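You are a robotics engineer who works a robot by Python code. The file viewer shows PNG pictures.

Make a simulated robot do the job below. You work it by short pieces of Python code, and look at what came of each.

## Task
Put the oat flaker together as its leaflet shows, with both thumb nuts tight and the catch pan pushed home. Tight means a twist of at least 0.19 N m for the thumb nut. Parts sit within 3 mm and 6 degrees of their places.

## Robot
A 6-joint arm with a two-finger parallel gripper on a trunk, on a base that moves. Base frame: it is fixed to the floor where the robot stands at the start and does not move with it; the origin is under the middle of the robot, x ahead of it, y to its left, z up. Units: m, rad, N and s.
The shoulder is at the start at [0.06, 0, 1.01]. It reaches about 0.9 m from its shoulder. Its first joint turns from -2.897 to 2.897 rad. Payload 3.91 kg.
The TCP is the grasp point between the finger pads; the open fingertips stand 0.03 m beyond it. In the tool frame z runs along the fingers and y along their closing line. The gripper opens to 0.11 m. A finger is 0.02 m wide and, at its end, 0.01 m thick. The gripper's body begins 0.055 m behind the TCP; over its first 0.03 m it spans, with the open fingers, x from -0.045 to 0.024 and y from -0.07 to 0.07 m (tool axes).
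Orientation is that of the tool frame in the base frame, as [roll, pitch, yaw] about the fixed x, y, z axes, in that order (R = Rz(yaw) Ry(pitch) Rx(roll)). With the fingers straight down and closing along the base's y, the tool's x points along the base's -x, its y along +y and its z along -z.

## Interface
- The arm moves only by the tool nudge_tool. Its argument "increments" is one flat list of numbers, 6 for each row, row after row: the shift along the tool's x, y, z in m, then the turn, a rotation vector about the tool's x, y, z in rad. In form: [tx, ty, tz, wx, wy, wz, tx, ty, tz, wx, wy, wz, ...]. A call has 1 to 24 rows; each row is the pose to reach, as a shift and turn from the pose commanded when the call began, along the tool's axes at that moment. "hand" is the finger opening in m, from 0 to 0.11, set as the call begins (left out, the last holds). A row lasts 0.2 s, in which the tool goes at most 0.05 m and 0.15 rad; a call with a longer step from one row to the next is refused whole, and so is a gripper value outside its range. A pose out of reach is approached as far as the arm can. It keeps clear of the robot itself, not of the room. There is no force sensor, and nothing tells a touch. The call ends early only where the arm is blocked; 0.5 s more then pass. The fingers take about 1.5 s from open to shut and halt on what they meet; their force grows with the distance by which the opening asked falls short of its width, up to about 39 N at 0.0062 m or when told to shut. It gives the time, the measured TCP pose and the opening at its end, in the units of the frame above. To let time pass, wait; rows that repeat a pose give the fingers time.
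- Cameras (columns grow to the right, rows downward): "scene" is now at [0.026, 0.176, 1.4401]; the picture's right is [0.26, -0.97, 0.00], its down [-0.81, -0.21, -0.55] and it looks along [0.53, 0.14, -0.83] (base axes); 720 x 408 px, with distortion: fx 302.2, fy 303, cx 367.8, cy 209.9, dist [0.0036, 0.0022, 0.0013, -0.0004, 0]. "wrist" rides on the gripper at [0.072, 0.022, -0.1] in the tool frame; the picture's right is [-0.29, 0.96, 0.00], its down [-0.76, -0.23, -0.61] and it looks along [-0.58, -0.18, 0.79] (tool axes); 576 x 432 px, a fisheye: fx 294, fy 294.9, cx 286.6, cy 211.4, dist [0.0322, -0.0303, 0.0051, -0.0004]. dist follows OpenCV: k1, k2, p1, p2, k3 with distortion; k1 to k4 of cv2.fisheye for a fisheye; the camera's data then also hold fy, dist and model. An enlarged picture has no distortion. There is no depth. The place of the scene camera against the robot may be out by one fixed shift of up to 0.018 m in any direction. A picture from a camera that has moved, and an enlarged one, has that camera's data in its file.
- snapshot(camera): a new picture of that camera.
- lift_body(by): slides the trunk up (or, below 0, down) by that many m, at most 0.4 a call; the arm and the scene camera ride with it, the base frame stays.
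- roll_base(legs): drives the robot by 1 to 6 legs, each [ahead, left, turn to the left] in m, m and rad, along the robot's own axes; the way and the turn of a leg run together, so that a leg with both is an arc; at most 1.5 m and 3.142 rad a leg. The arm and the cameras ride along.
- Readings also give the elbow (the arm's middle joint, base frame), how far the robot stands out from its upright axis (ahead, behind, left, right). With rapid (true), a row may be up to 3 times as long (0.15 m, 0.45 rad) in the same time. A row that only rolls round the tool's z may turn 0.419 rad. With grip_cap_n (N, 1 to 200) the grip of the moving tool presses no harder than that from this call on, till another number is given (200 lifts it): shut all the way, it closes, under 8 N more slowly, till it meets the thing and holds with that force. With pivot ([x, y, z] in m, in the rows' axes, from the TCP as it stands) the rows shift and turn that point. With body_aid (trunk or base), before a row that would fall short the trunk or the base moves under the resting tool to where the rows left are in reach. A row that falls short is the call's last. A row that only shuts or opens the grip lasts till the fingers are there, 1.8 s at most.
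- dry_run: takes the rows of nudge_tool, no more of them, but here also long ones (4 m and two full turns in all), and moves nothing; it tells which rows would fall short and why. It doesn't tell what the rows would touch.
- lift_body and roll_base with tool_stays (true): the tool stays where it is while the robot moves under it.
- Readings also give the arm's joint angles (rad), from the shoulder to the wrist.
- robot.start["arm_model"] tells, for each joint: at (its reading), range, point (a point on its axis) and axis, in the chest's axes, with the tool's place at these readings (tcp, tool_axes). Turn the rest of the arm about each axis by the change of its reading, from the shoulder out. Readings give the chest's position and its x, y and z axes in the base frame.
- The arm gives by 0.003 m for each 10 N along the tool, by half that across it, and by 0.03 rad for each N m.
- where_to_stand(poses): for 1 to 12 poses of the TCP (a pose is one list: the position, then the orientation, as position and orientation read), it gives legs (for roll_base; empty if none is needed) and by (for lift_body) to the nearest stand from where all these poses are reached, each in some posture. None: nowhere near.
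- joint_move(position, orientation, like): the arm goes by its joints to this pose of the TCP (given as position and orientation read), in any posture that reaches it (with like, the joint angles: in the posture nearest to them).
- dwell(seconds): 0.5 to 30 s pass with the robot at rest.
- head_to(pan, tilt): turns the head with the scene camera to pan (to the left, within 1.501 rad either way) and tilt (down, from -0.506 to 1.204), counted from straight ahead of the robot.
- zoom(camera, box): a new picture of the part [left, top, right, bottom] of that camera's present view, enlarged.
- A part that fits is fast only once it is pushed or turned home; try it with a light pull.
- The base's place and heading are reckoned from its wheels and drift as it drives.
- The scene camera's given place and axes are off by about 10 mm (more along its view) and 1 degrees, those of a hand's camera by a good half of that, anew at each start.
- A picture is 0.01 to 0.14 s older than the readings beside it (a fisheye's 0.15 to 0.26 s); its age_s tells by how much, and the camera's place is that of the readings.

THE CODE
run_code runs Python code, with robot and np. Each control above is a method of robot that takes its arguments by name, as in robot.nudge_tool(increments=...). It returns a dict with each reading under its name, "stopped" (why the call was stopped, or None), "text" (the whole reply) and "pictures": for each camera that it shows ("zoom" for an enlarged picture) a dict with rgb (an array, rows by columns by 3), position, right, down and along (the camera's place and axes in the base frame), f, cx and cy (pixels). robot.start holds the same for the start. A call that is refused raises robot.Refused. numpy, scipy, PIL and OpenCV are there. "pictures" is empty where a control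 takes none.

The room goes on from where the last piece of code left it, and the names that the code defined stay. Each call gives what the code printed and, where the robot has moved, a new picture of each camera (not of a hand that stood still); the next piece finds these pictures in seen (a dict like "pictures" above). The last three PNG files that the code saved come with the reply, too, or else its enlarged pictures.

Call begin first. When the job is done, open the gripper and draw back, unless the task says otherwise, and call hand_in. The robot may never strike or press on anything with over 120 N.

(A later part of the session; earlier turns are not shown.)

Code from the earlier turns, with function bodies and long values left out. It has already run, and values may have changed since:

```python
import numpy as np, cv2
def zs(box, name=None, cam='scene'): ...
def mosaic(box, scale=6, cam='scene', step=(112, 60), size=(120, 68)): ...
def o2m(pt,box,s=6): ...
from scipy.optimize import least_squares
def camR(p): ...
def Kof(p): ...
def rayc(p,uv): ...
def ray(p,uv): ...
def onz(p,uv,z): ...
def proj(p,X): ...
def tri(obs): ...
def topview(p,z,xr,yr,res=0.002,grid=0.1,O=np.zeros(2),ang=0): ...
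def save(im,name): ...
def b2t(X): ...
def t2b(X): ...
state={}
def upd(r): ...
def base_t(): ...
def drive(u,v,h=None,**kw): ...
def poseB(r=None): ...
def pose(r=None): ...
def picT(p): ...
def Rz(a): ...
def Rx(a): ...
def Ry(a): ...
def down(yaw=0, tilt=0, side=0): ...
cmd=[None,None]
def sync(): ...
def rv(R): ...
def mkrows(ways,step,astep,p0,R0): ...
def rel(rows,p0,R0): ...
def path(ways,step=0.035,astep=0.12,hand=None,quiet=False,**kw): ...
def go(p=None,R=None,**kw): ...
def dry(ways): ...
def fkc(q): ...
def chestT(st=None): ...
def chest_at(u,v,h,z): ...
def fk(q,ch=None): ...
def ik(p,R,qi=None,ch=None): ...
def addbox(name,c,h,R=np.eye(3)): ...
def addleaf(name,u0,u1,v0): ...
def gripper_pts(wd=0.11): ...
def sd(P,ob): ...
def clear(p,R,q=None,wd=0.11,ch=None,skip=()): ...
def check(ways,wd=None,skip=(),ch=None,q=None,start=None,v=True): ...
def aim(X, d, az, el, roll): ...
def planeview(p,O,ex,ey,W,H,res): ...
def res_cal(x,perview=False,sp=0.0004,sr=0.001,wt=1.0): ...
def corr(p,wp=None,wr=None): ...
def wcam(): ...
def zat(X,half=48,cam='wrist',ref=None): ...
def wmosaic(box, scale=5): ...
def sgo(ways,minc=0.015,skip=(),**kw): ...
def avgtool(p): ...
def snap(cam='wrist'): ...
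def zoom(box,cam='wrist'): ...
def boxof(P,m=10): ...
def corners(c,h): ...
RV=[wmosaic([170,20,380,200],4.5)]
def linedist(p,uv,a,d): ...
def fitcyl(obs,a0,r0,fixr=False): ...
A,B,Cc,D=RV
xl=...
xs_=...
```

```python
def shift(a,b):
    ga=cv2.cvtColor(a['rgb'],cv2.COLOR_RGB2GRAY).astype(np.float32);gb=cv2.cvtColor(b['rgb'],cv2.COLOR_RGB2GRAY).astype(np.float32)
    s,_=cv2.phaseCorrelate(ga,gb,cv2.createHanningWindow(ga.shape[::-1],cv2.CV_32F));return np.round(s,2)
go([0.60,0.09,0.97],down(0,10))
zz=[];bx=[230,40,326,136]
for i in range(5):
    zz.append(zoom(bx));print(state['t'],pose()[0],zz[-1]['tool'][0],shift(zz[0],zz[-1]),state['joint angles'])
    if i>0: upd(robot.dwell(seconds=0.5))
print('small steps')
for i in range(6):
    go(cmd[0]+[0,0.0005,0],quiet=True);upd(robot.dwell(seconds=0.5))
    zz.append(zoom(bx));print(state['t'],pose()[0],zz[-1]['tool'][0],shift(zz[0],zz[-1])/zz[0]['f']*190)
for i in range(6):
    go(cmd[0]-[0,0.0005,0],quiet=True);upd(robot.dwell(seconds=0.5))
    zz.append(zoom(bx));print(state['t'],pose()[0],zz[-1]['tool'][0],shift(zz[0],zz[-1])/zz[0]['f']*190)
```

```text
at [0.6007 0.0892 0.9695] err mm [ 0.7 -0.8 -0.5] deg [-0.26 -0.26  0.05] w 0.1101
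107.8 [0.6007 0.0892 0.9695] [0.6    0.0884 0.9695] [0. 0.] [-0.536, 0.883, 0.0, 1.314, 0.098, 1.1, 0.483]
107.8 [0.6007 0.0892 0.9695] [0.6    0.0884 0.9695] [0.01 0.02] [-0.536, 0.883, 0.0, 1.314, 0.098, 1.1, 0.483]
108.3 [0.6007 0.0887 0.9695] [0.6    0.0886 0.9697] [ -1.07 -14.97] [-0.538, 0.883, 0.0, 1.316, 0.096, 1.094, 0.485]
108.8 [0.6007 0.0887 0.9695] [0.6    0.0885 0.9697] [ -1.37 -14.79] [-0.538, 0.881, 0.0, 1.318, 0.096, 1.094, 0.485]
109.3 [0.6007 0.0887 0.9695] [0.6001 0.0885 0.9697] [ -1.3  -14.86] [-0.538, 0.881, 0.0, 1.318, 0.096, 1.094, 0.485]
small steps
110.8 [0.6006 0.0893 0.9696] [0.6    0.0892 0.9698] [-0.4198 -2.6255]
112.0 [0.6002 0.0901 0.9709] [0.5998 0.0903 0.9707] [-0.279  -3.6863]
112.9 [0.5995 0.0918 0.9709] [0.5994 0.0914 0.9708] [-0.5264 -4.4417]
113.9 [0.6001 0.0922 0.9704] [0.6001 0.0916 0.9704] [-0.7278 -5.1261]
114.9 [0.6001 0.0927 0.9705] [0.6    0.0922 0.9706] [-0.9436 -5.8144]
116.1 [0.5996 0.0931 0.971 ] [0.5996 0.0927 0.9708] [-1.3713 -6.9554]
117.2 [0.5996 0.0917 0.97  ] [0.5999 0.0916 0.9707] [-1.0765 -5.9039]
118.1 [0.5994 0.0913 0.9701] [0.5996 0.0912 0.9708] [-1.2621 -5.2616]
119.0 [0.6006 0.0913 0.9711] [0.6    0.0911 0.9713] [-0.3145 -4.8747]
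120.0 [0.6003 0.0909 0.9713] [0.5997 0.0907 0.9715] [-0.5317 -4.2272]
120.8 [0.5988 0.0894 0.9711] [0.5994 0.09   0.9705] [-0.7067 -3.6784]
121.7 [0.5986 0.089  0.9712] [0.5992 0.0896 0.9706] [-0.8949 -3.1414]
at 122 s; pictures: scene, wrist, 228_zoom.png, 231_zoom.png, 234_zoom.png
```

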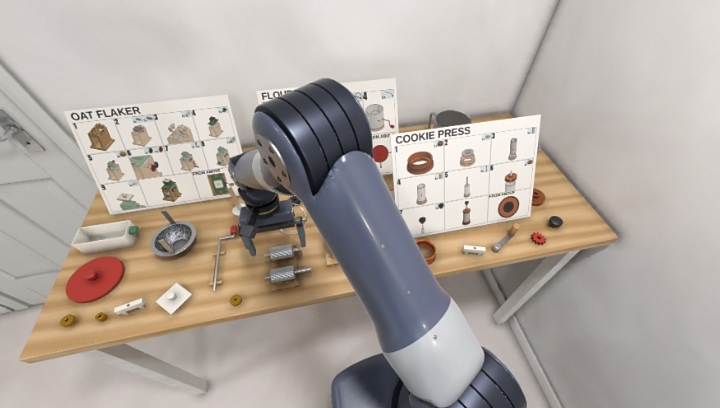

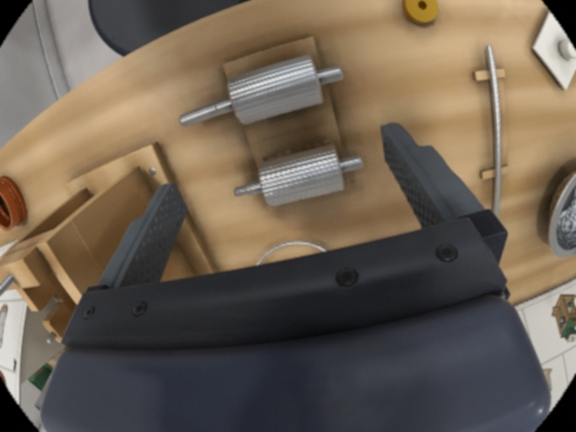

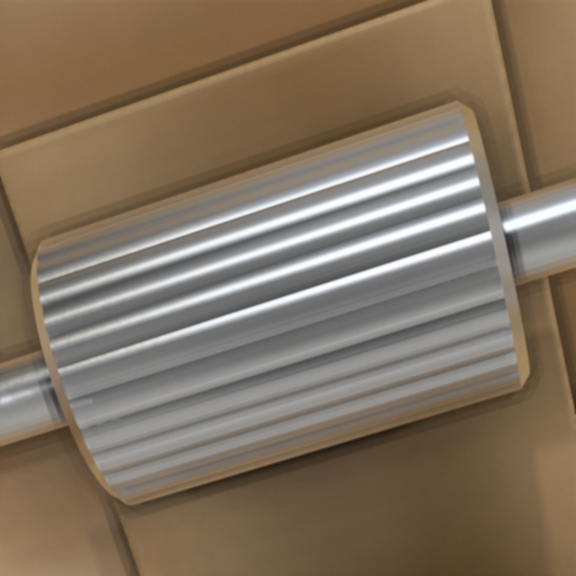

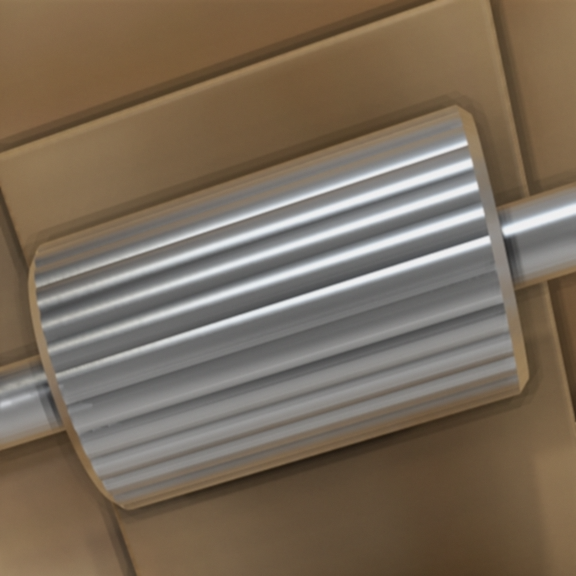

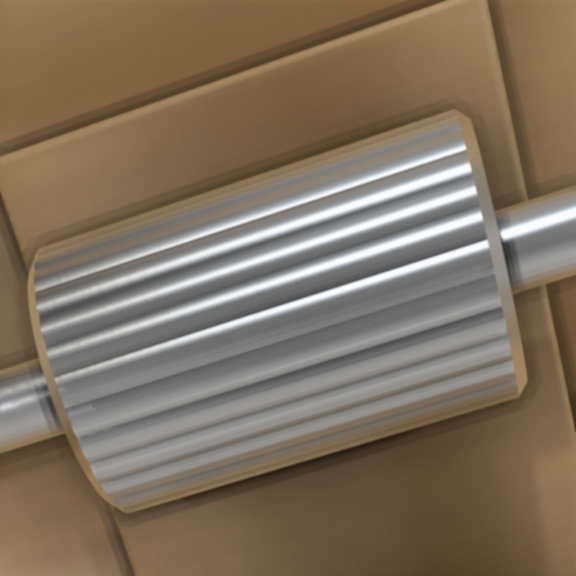

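```python
def settle(t=0.6): upd(robot.dwell(seconds=t))
def look(box,scale=4.5,name=None):
    settle(); m=wmosaic(box,scale)
    if name: save(m['rgb'],name)
    return m
def draw(p,segs=(),pts=(),col=(255,0,0),im=None,th=1):
    im=(p['rgb'] if im is None else im).copy()
    for s_ in segs:
        s_=np.array(s_,float)
        if len(s_)==2: s_=np.linspace(s_[0],s_[1],8)
        uv=proj(p,s_); cv2.polylines(im,[np.round(np.clip(uv,-5000,5000)*16).astype(np.int32)],False,col,th,cv2.LINE_AA,4)
    for X in pts:
        uv=proj(p,X); cv2.drawMarker(im,(int(round(uv[0])),int(round(uv[1]))),col,cv2.MARKER_CROSS,9,1)
    return im
def circ(c,n,r,k=49):
    n=np.array(n,float)/np.linalg.norm(n);a=np.cross(n,[0,1,0] if abs(n[1])<0.9 else [1,0,0]);a/=np.linalg.norm(a);b=np.cross(n,a)
    t=np.linspace(0,2*np.pi,k)[:,None];return np.array(c)+r*(np.cos(t)*a+np.sin(t)*b)
sgo([([0.62,0.09,1.07],down(0,0)),([0.765,0.10,1.065],down(0,0))])
FV=[look([180,30,380,240],4.5,'m1.png')]
sgo(([0.775,0.15,1.075],down(90,-10)))
FV.append(look([160,20,410,190],4.5,'m2.png'))
sgo([([0.77,0.15,1.075],down(0,0)),([0.765,0.15,1.075],down(-90,-5))])
FV.append(look([160,20,410,190],4.5,'m3.png'))
```

```text
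clear 0.020 studs ikerr 0.0000 jmarg 0.90 [-0.23  0.53  0.    1.58  0.    1.03  0.23]
at [0.7659 0.0987 1.0666] err mm [ 0.9 -1.3  1.6] deg [-0.11  0.15  0.  ] w 0.1101
clear 0.026 studs ikerr 0.0000 jmarg 0.91 [-0.11  0.62  0.    1.42  0.2   1.09 -1.55]
at [0.7757 0.1488 1.0753] err mm [ 0.7 -1.2  0.3] deg [ 0.03 -0.2   0.18] w 0.1101
clear 0.027 studs ikerr 0.0000 jmarg 0.85 [-0.24  0.64  0.    1.37 -0.09  1.16  1.85]
at [0.7653 0.1498 1.0755] err mm [ 0.3 -0.2  0.5] deg [ 0.09 -0.04 -0.12] w 0.1101
at 135 s; pictures: scene, wrist, m1.png, m2.png, m3.png
```

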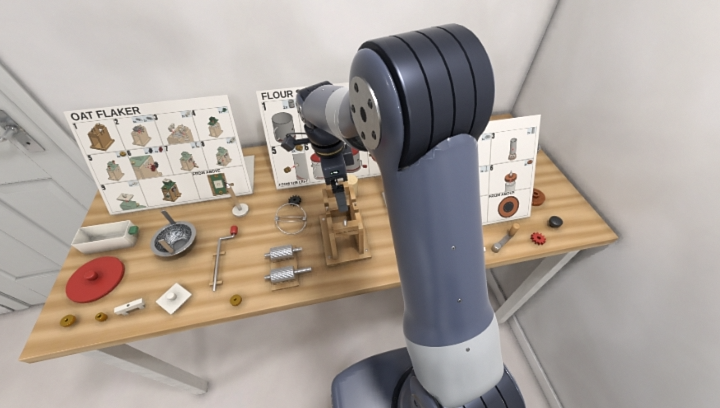

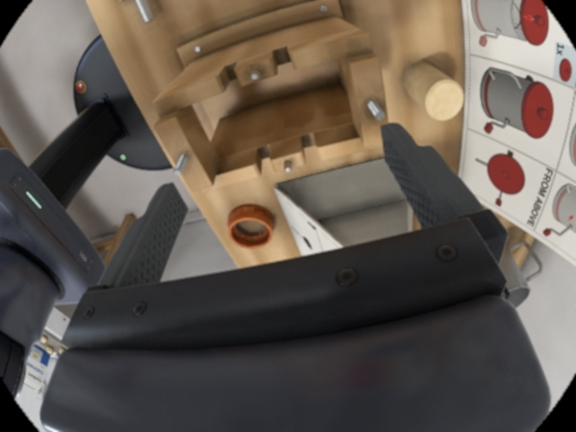

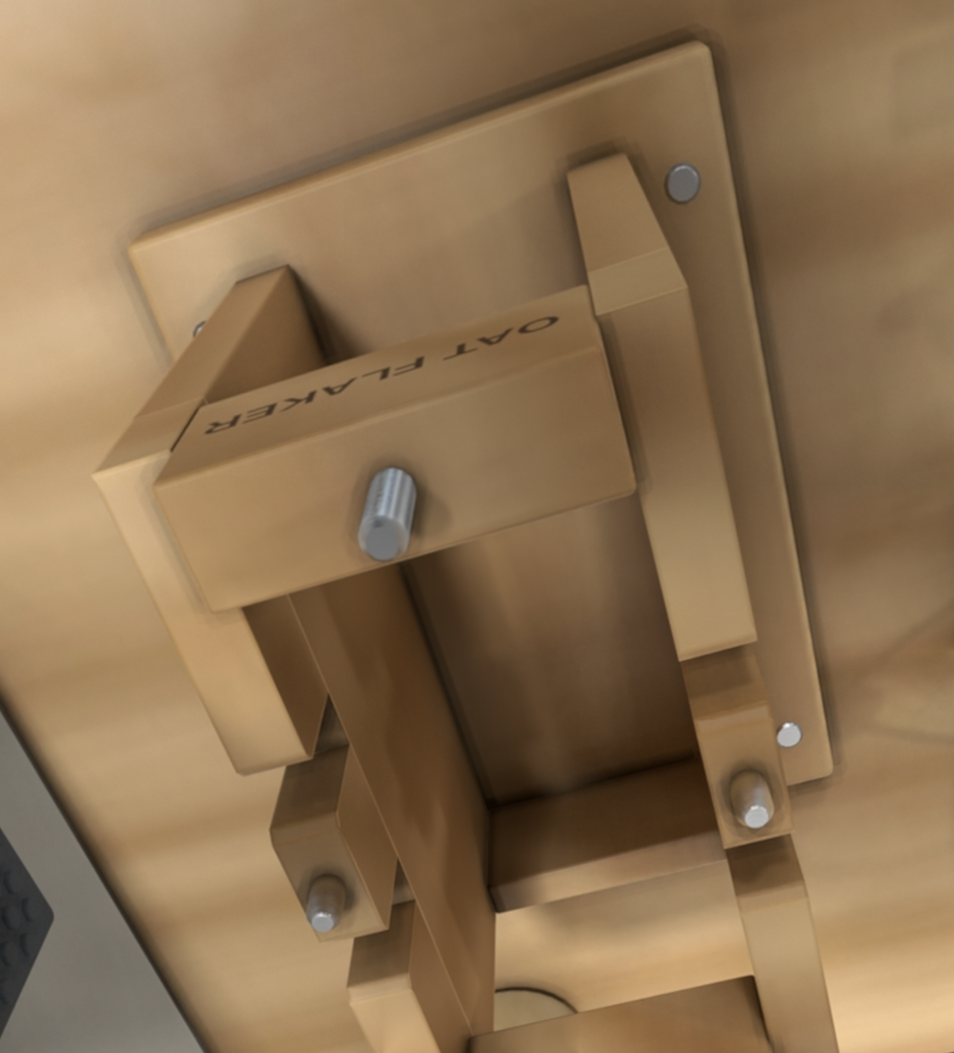

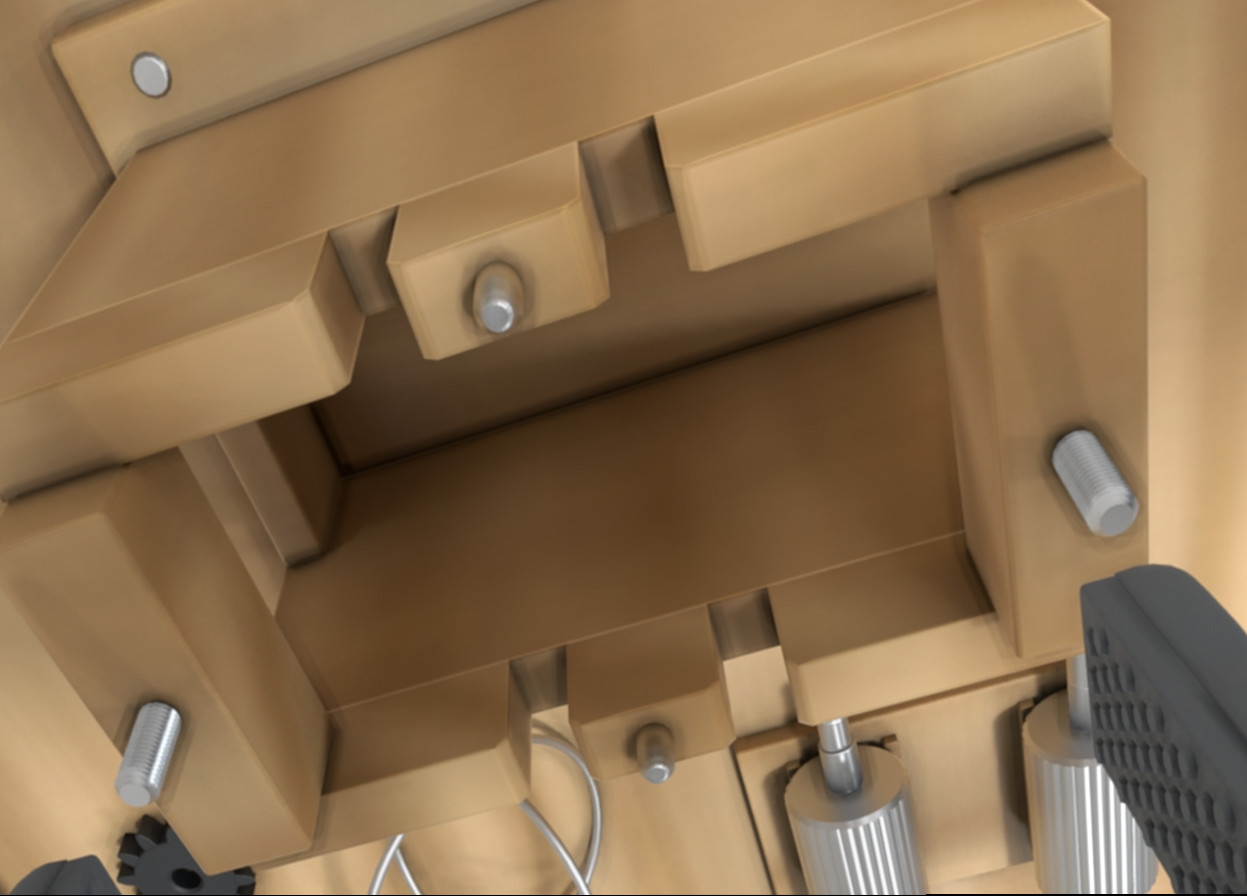

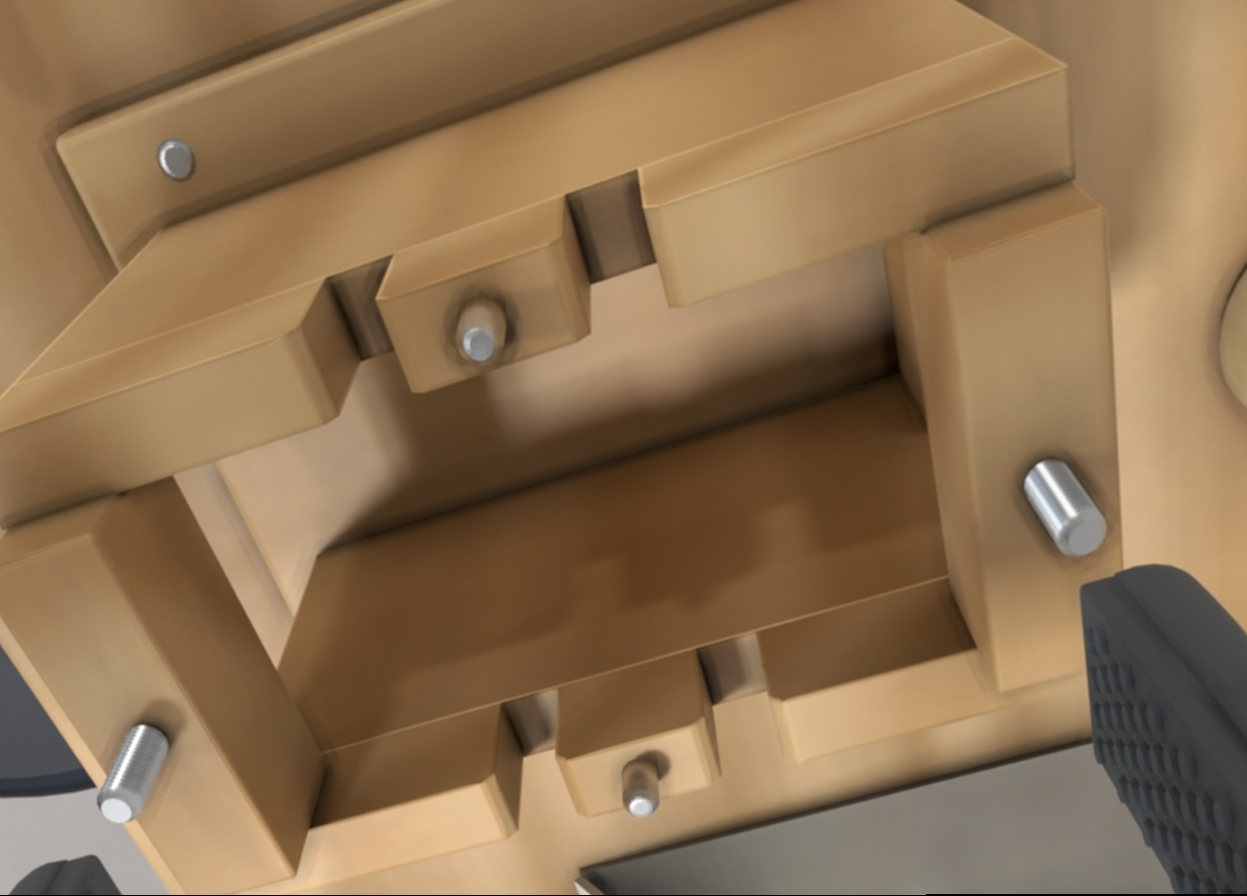

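```python
A,B,Cc=FV
pts={'studF':[(A,(382,541)),(B,(1116,517)),(Cc,(118,810))],'studR':[(B,(134,794)),(Cc,(1083,538))],
'pinR':[(A,(322,922)),(B,(497,317)),(Cc,(641,806))],'pinL':[(A,(756,817)),(B,(657,772)),(Cc,(479,345))],
'barF_fr':[(A,(155,488)),(B,(1146,180))],'barF_rr':[(A,(213,612)),(B,(983,235)),(Cc,(292,876))],'barF_rl':[(A,(635,491)),(B,(1018,657)),(Cc,(93,535))],
'barR_fr':[(B,(103,512)),(Cc,(998,690))],'barR_fl':[(B,(311,847)),(Cc,(946,261))],'barR_rl':[(B,(206,874)),(Cc,(1105,210))],
'wallR_fo':[(A,(92,476)),(B,(1109,19))],'wallL_fo':[(A,(688,287))],
'slotRF_fi':[(A,(329,693)),(B,(673,211)),(Cc,(502,703))],'slotRF_ri':[(A,(350,744)),(B,(606,235)),(Cc,(556,688))],
'slotRR_fi':[(A,(397,858)),(Cc,(698,648))],'slotRR_ri':[(A,(415,900)),(B,(364,316)),(Cc,(757,632))],
'slotRF_fo':[(B,(654,115)),(Cc,(523,756))],'slotRR_fo':[(B,(398,206)),(Cc,(713,704))],
'slotLF_fi':[(B,(767,587)),(Cc,(360,360))],'slotLR_fi':[(B,(567,644)),(Cc,(591,284))],'slotLR_ri':[(B,(510,661)),(Cc,(657,263))],
'base_fl':[(A,(708,44)),(Cc,(58,143))],'screw_fl':[(A,(683,183)),(Cc,(175,160))],'wallL_foot':[(A,(626,153)),(Cc,(161,228))]}
P3={}
for k,o in pts.items():
    if len(o)<2: continue
    X,e=tri(o);P3[k]=X;print(k,X,np.round((X-[0.7687,0.147,0])*1000,1),e)
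print(onz(B,(151,75),P3['screw_fl'][2]),onz(A,(789,734),P3['screw_fl'][2]),onz(A,(832,772),P3['base_fl'][2]),onz(A,(128,247),P3['base_fl'][2]))
```

```text
studF [0.7695 0.0816 1.0168] [   0.8  -65.4 1016.8] [array([ 0.7, -1.9]), array([-5.1,  0.1]), array([-2.6,  2.3])]
studR [0.769  0.2126 1.0166] [   0.3   65.6 1016.6] [array([-2.2,  0.5]), array([-2.5, -0.4])]
pinR [0.8052 0.1472 0.9947] [ 36.5   0.2 994.7] [array([ 2. , -1.4]), array([-4.2, -0.4]), array([-2.2,  2.1])]
pinL [0.7334 0.1471 0.9946] [-35.3   0.1 994.6] [array([ 1., -2.]), array([-3.8,  0.9]), array([-2.5,  2.6])]
barF_fr [0.7988 0.0726 0.9999] [ 30.1 -74.4 999.9] [array([-2.5, -1.6]), array([-2.6,  2.9])]
barF_rr [0.7985 0.0906 0.999 ] [ 29.8 -56.4 999. ] [array([ 1.2, -1.7]), array([-3.8,  0.2]), array([-1.3,  2. ])]
barF_rl [0.7398 0.0907 0.9984] [-28.9 -56.3 998.4] [array([ 0.7, -3. ]), array([-3.6,  1.1]), array([-0.7,  2.6])]
barR_fr [0.7987 0.2036 0.9979] [ 30.   56.6 997.9] [array([-3.7,  0.6]), array([-3.2, -0.5])]
barR_fl [0.7393 0.2034 0.9983] [-29.4  56.4 998.3] [array([-3. ,  0.5]), array([-4.1, -0.3])]
barR_rl [0.7394 0.2219 0.9982] [-29.3  74.9 998.2] [array([-2.1,  0.5]), array([-3. , -0.3])]
wallR_fo [0.8114 0.0722 0.9859] [ 42.7 -74.8 985.9] [array([-2. , -1.2]), array([-2.1,  2.5])]
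slotRF_fi [0.7994 0.1242 0.9601] [ 30.7 -22.8 960.1] [array([ 0.3, -1. ]), array([-3. ,  0.6]), array([-1.5,  0.9])]
slotRF_ri [0.7993 0.1343 0.9605] [ 30.6 -12.7 960.5] [array([ 0.1, -2.2]), array([-5.4,  1.9]), array([-2.3,  1.7])]
slotRR_fi [0.7997 0.1608 0.9596] [ 31.   13.8 959.6] [array([ 0.8, -0.7]), array([0.6, 1. ])]
slotRR_ri [0.7995 0.1707 0.9601] [ 30.8  23.7 960.1] [array([ 1. , -1.3]), array([-5.1,  0.6]), array([-3.1,  1.3])]
slotRF_fo [0.8111 0.1238 0.9594] [ 42.4 -23.2 959.4] [array([-3.8, -0.1]), array([-2.7,  0.1])]
slotRR_fo [0.8109 0.1601 0.9595] [ 42.2  13.1 959.5] [array([-3.1,  0.1]), array([-2.4, -0.1])]
slotLF_fi [0.7389 0.1236 0.9594] [-29.8 -23.4 959.4] [array([-2.8, -0.2]), array([-3.3,  0.2])]
slotLR_fi [0.739  0.1597 0.9595] [-29.7  12.7 959.5] [array([-3.5,  0.1]), array([-4.3, -0. ])]
slotLR_ri [0.739  0.1699 0.9601] [-29.7  22.9 960.1] [array([-1.7,  0.1]), array([-2.1, -0. ])]
base_fl [0.7081 0.0599 0.861 ] [-60.6 -87.1 861. ] [array([-1.5,  1.2]), array([-1.4, -1.6])]
screw_fl [0.7174 0.0812 0.8632] [-51.3 -65.8 863.2] [array([ 0.3, -0.2]), array([0.3, 0.3])]
wallL_foot [0.7272 0.0727 0.8638] [-41.5 -74.3 863.8] [array([ 0.5, -0.4]), array([0.5, 0.6])]
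[0.821  0.2127 0.8632] [0.7172 0.2134 0.8632] [0.7079 0.2295 0.861 ] [0.8314 0.0603 0.861 ]
at 135 s; pictures: none, as the robot has not moved
```

```python
FC=np.array([0.7692,0.1471,0])
def hand(wd,n=1,**kw):
    r=upd(robot.nudge_tool(increments=[0.0]*6*n,hand=float(wd),**kw)); print('width',state['gripper_width']); return r
sgo([([0.68,0.1,1.075],down(-90,0)),([0.5933,0.05,1.06],down(-90,0)),([0.5933,0.05,0.96],down(-90,0))])
FP={}
for wd in (0.11,0.06,0.02):
    hand(wd); settle()
    m=wmosaic([150,100,420,270],4.5); m['w']=state['gripper_width']; FP[wd]=m
    pt,Rt=m['tool'];segs=[]
    for s_ in(-1,1):
        y=s_*m['w']/2
        segs.append(np.array([[-0.01,y,-0.03],[-0.01,y,0.03],[0.01,y,0.03],[0.01,y,-0.03]])@Rt.T+pt)
    save(draw(m,segs),'f%d.png'%(wd*1000))
```

```text
clear 0.030 studs ikerr 0.0000 jmarg 0.80 [-0.63  0.78  0.    1.55 -0.    0.81  2.2 ]
at [0.5977 0.0494 0.9592] err mm [ 4.4 -0.6 -0.8] deg [-0.03 -0.17 -0.07] w 0.1101
width 0.1101
width 0.0595
width 0.0204
at 142 s; pictures: scene, wrist, f110.png, f60.png, f20.png
```

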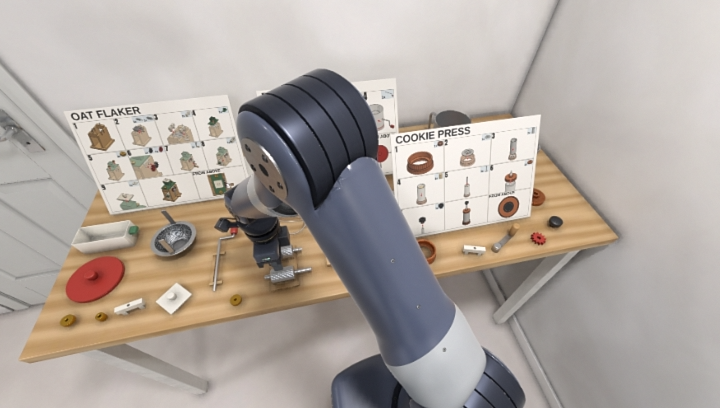

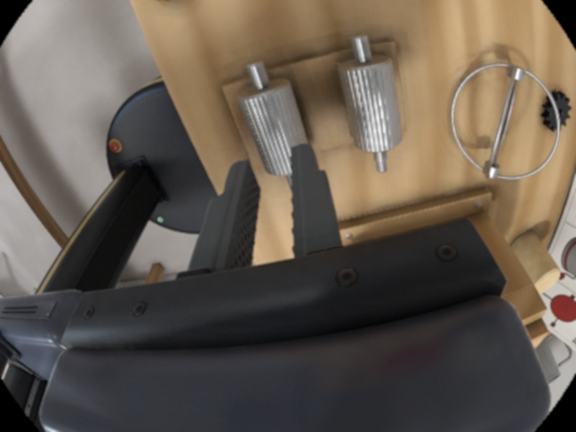

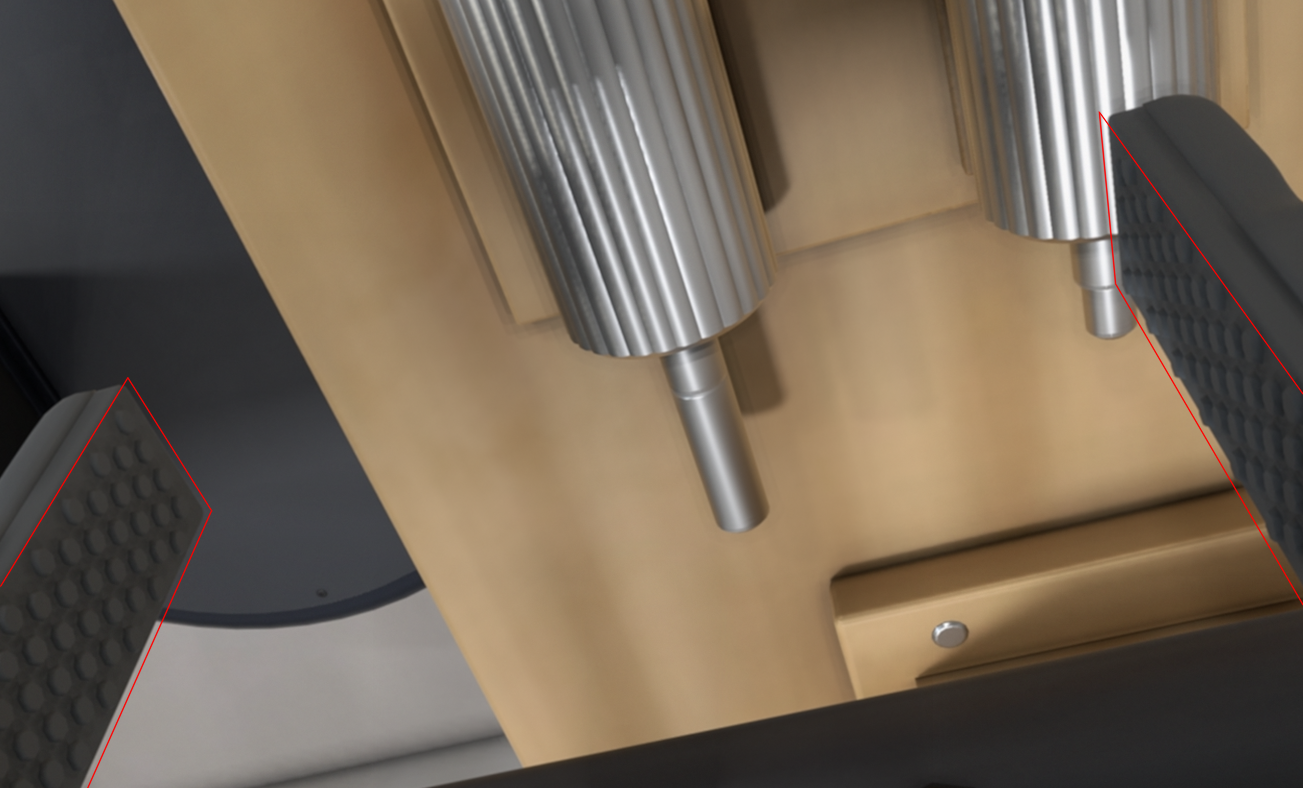

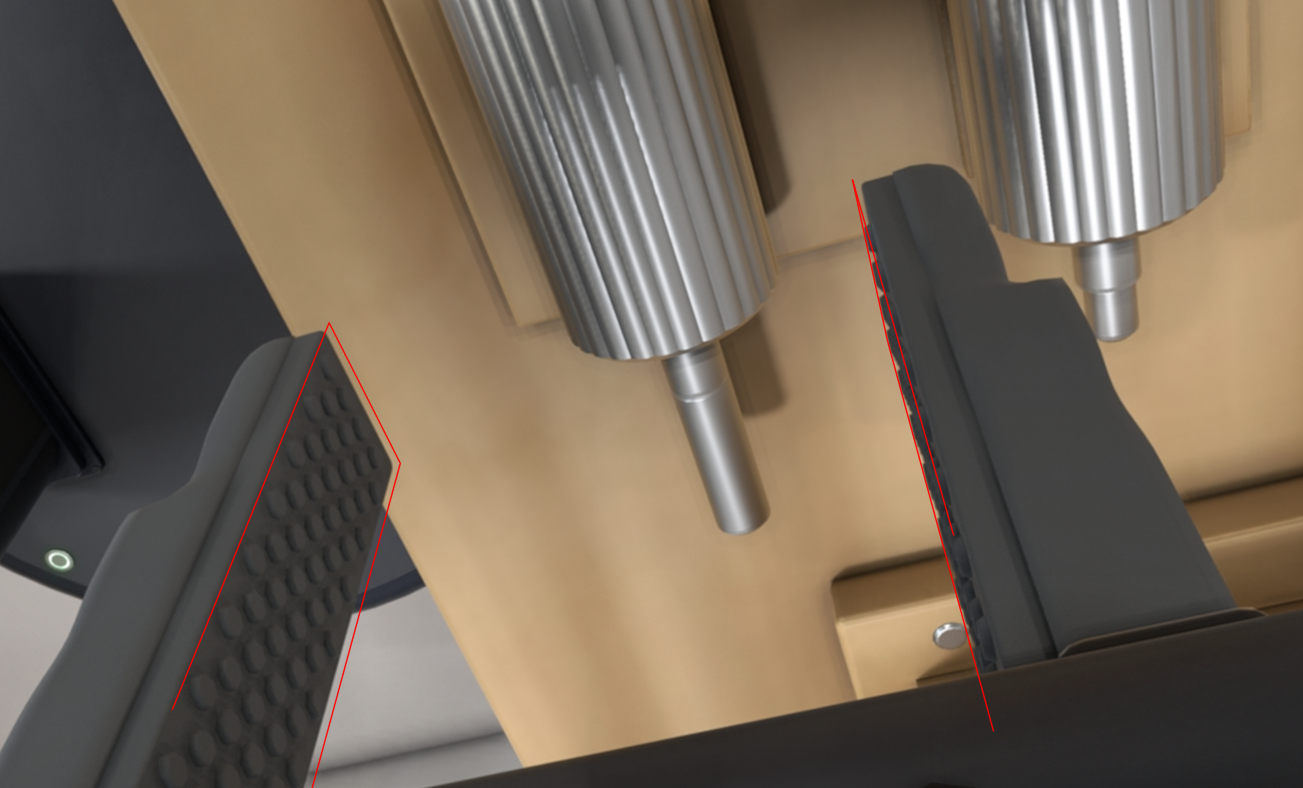

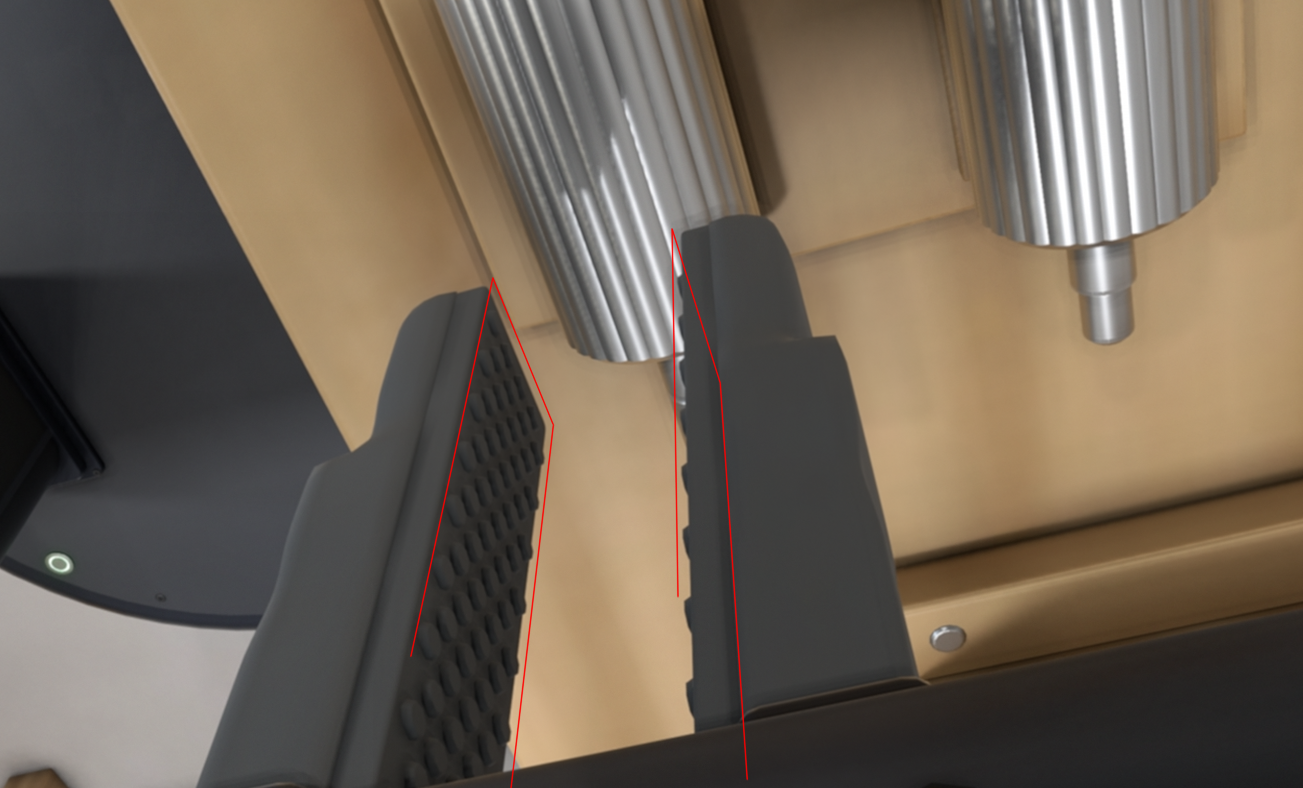

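```python
def onplane(p,uv,X0,n):
    d=ray(p,uv);o=p['position'];return o+d*((np.array(X0)-o)@n)/(d@n)
def intool(p,X): pt,Rt=p['tool'];return (np.array(X)-pt)@Rt
m=FP[0.06];pt,Rt=m['tool']
for uv in [(863,186),(935,163),(965,180),(1005,283),(1062,279),(1115,390),(1155,450),(1235,605)]:
    print(np.round((intool(m,onplane(m,uv,pt+0.01*Rt[:,0],Rt[:,0]))-[0,m['w']/2,0])*1000,1))
hand(0.052)
print(pose()[0]-cmd[0])
m=look([200,20,420,200],4.5)
def roller_segs(c,d,long):
    c=np.array(c);d=np.array(d,float);d/=np.linalg.norm(d)
    prof=[(-0.0465,0.004),(-0.029,0.005),(-0.029,0.016),(-0.0278,0.0172),(0.0278,0.0172),(0.029,0.016),(0.0445,0.005),((0.0738,0.004) if long else (0.055,0.0035))]
    return [circ(c+d*a,d,r) for a,r in prof]
RL=np.array([0.5933,0.0497,0.875]);RS=np.array([0.5933,0.116,0.875])
save(draw(m,roller_segs(RL,[1,0,0],1)+roller_segs(RS,[1,0,0],0)),'m1.png')
```

```text
[10.   0.9 27.7]
[10.   8.4 28.5]
[10.  10.5 22.8]
[10.  10.   1.4]
[10.  14.4 -0.4]
[ 10.   14.1 -17.8]
[ 10.   14.7 -25.8]
[ 10.   14.6 -42. ]
width 0.0524
[ 0.0026 -0.0001  0.0018]
at 143 s; pictures: scene, wrist, m1.png
```

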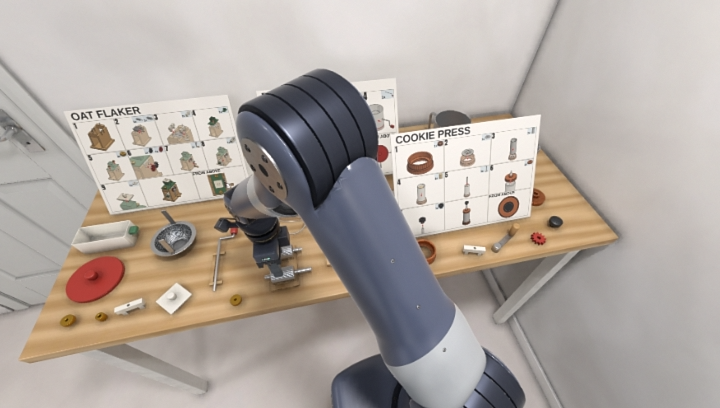

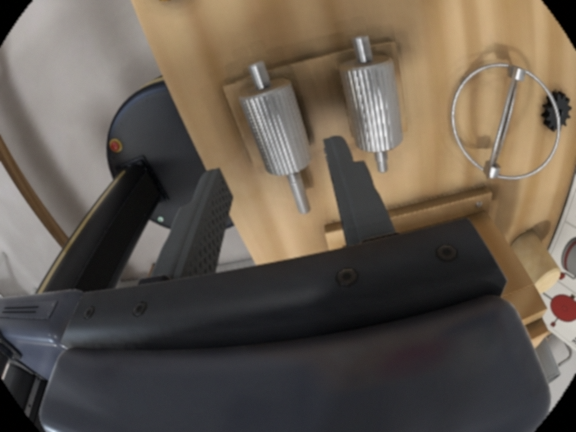

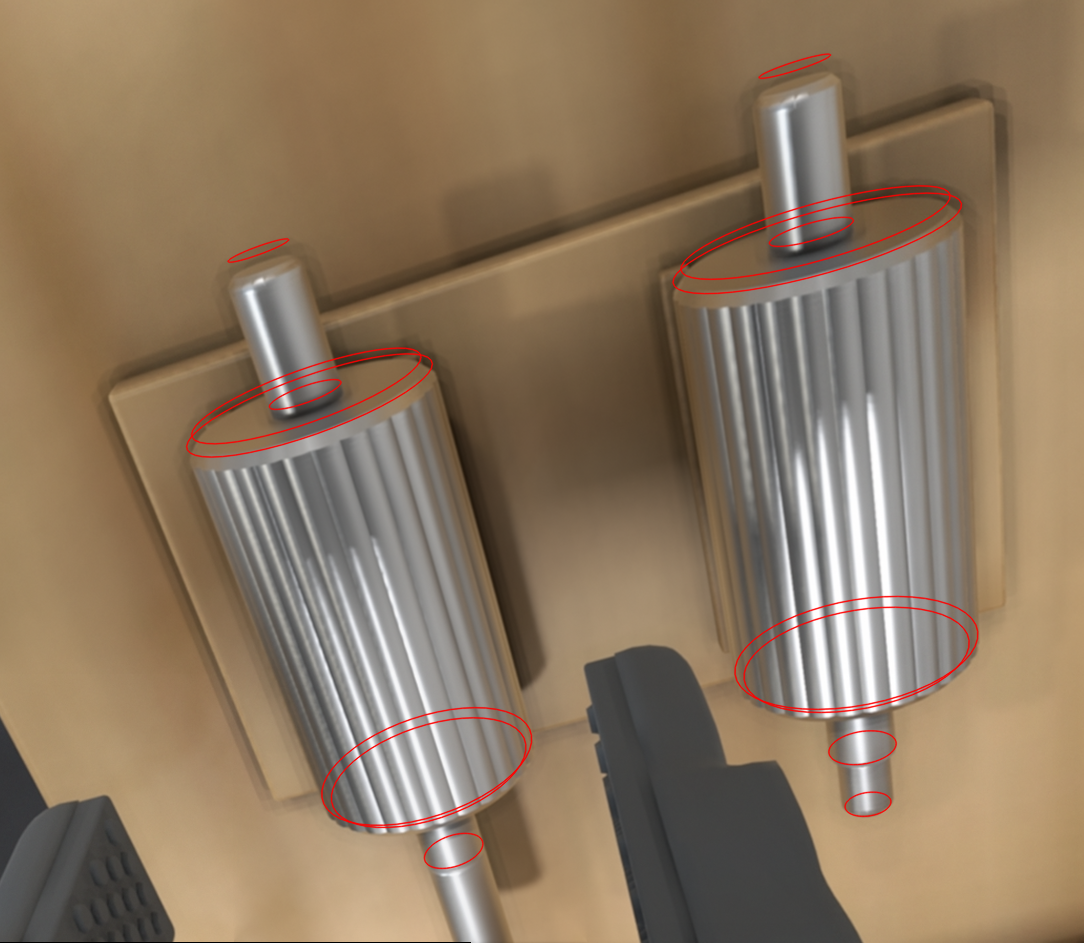

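```python
def fix():
    settle(); s_=snap(); cmd[0],cmd[1]=s_['tool']; return s_
def pgo(p,R=None,n=2,tol=0.0006,**kw):
    p=np.array(p,float);R=cmd[1] if R is None else R
    go(p,R,quiet=True,**kw)
    for i in range(n+1):
        fix(); e=cmd[0]-p; er=rv(cmd[1]@R.T)
        if (np.abs(e).max()<tol and np.abs(er).max()<0.004) or i==n: break
        go(p,R,quiet=True)
    print('pgo err mm',np.round(e*1000,1),'deg',np.round(np.degrees(er),2),'iters',i)
RL=np.array([0.5942,0.0499,0.875]);RS=np.array([0.5942,0.1160,0.875])
pgo(RL+[0,0,0.055],down(-90))
pgo(RL+[0,0,0.023],down(-90),step=0.015)
m=look([190,80,380,260],4.5)
save(draw(m,roller_segs(RL,[1,0,0],1)),'m1.png')
```

```text
pgo err mm [-1.3  0.7  1.1] deg [ 0.03  0.25 -0.04] iters 2
pgo err mm [-0.   0.3  0.8] deg [ 0.18  0.19 -0.1 ] iters 2
at 151 s; pictures: scene, wrist, m1.png
```

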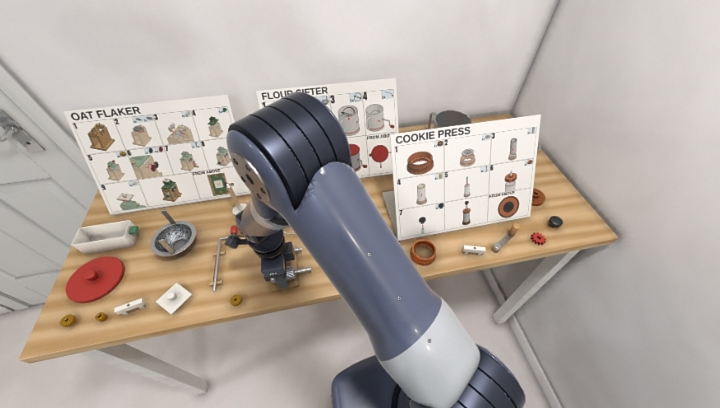

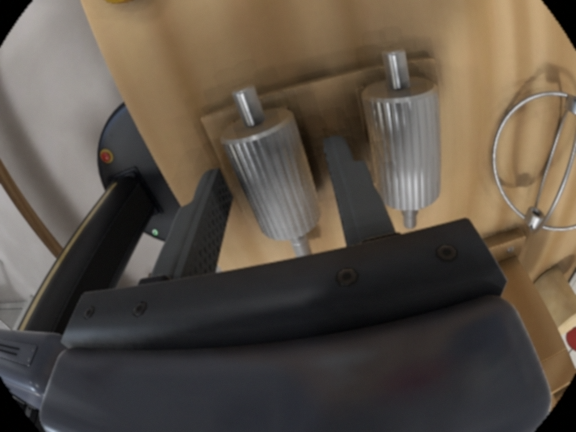

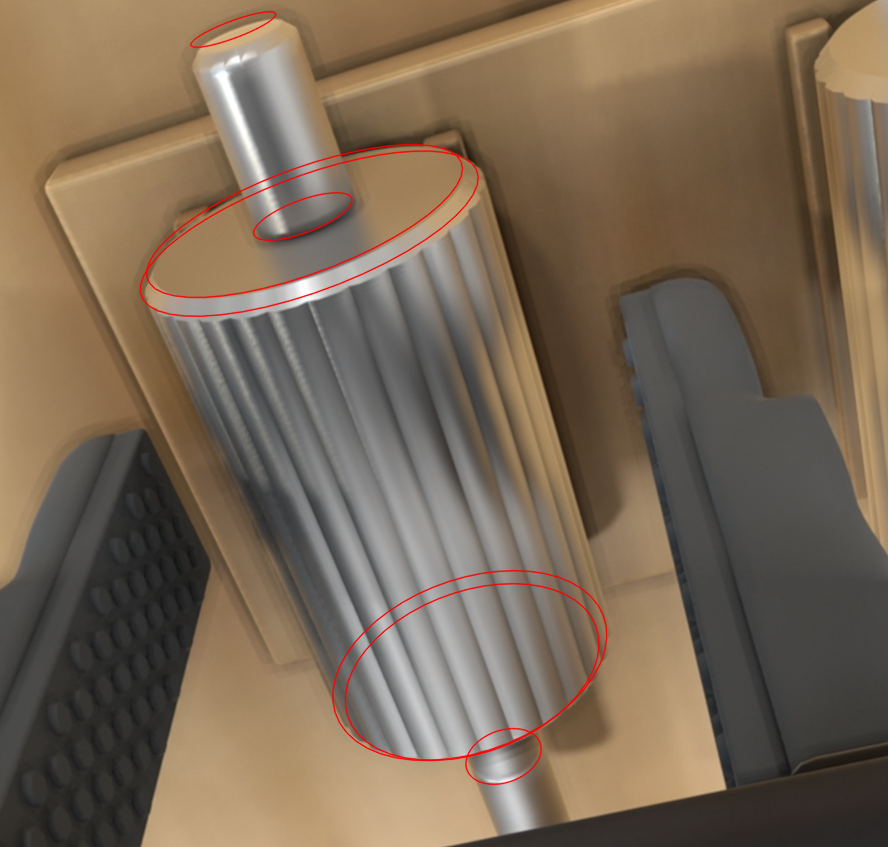

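```python
hand(0.0,n=1); s_=fix(); G_=s_['tool']; print(G_[0])
held_c=(RL-G_[0])@G_[1]; held_d=np.array([1,0,0.])@G_[1]; print(held_c,held_d)
go(cmd[0]+[0,0,0.04],step=0.015)
go([0.5942,0.08,1.06],down(-90))
m=look([190,80,380,260],4.5);pt,Rt=m['tool']
save(draw(m,roller_segs(pt+Rt@held_c,Rt@held_d,1)),'m1.png')
```

```text
width 0.034
[0.5932 0.0495 0.8991]
[-0.001   0.0004  0.0241] [-1.      0.0016 -0.0013]
at [0.5934 0.0495 0.9396] err mm [ 0.3 -0.   0.5] deg [-0.02 -0.02  0.02] w 0.034
at [0.5947 0.0796 1.0588] err mm [ 0.5 -0.4 -1.2] deg [ 0.03  0.06 -0.07] w 0.034
at 155 s; pictures: scene, wrist, m1.png
```

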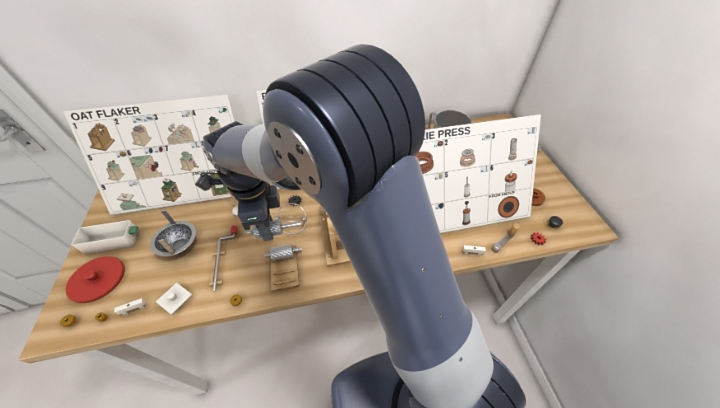

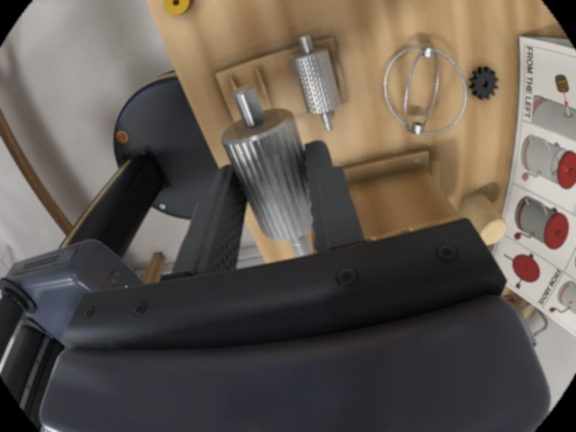

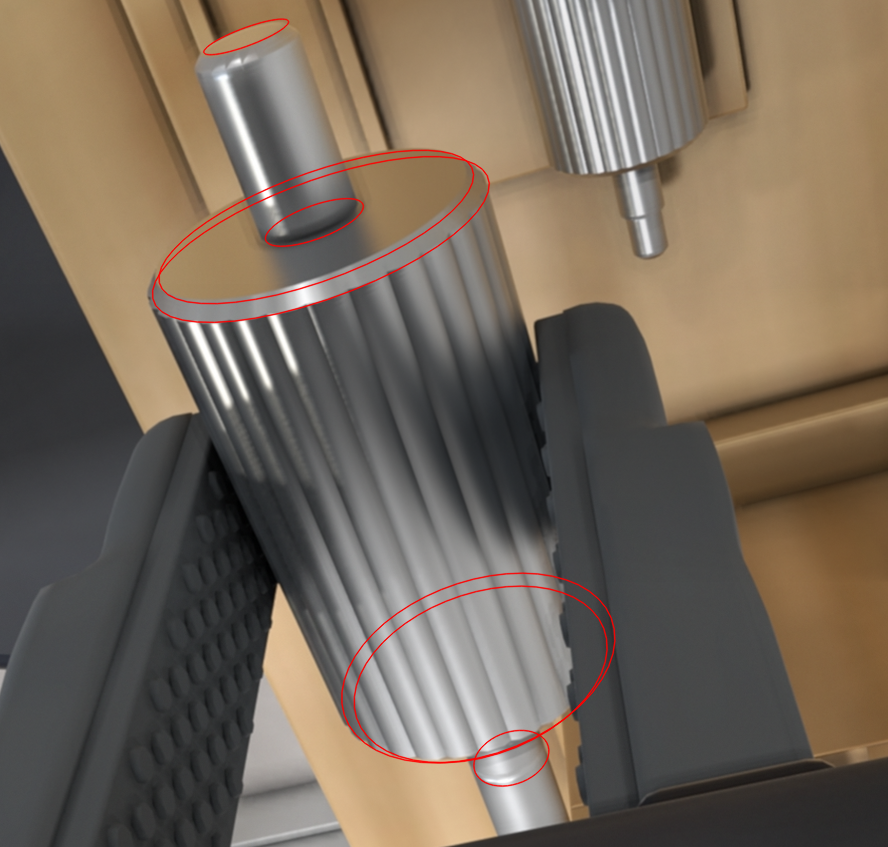

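```python
held_c=np.array([-0.001,0,0.0241]);held_d=np.array([-1.,0,0])
def frame_segs(F=None,top=True):
    F=FC if F is None else F;S=[]
    for su in(-1,1):
        for u in(0.030,0.042):
            prof=[(-0.0745,0.862),(-0.0745,0.986),(-0.0252,0.986),(-0.0232,0.984),(-0.0232,0.9598),(-0.0128,0.9598),(-0.0128,0.984),(-0.0108,0.986),(0.0108,0.986),(0.0128,0.984),(0.0128,0.9598),(0.0232,0.9598),(0.0232,0.984),(0.0252,0.986),(0.0745,0.986),(0.0745,0.862)]
            if u==0.030: prof=prof[1:-1]
            for a,b in zip(prof[:-1],prof[1:]): S.append([[su*u,*a],[su*u,*b]])
        S.append(circ([su*0.036,0,0.9947],[0,0,1],0.0015))
        S.append(circ([0,su*0.0655,1.0167],[0,0,1],0.0022))
        q=[[-0.03,su*0.0565,0.9985],[0.03,su*0.0565,0.9985],[0.03,su*0.0745,0.9985],[-0.03,su*0.0745,0.9985]]
        for i in range(4): S.append([q[i],q[(i+1)%4]])
        for sv in(-1,1): S.append(circ([su*0.0518,sv*0.0658,0.8632],[0,0,1],0.003))
    q=[[-0.0612,-0.087,0.8615],[0.0612,-0.087,0.8615],[0.0612,0.0825,0.8615],[-0.0612,0.0825,0.8615]]
    for i in range(4): S.append([q[i],q[(i+1)%4]])
    return [np.array(s_)+F for s_ in S]
def tcp_for(X,R,hc): return np.array(X)-R@hc
XF=FC+[0,-0.018,0.9648]
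Rg=down(-90)
go([0.65,0.129,1.062],Rg)
go([0.768,0.129,1.062],Rg)
pgo(tcp_for(XF+[0,0,0.042],Rg,held_c),Rg,step=0.015)
m=look([170,40,400,260],4.5);pt,Rt=m['tool']
save(draw(m,frame_segs(),im=draw(m,roller_segs(pt+Rt@held_c,Rt@held_d,1)),col=(0,255,0)),'m1.png')
print(pt+Rt@held_c-XF)
```

```text
at [0.6521 0.13   1.0612] err mm [ 2.1  1.  -0.8] deg [ 0.03  0.06 -0.07] w 0.034
at [0.7693 0.1276 1.0622] err mm [ 1.3 -1.4  0.2] deg [ 0.15  0.06 -0.07] w 0.034
pgo err mm [-0.4  0.3 -0.2] deg [-0.48  0.05 -0.21] iters 2
[-0.0004  0.0001  0.0419]
at 162 s; pictures: scene, wrist, m1.png
```

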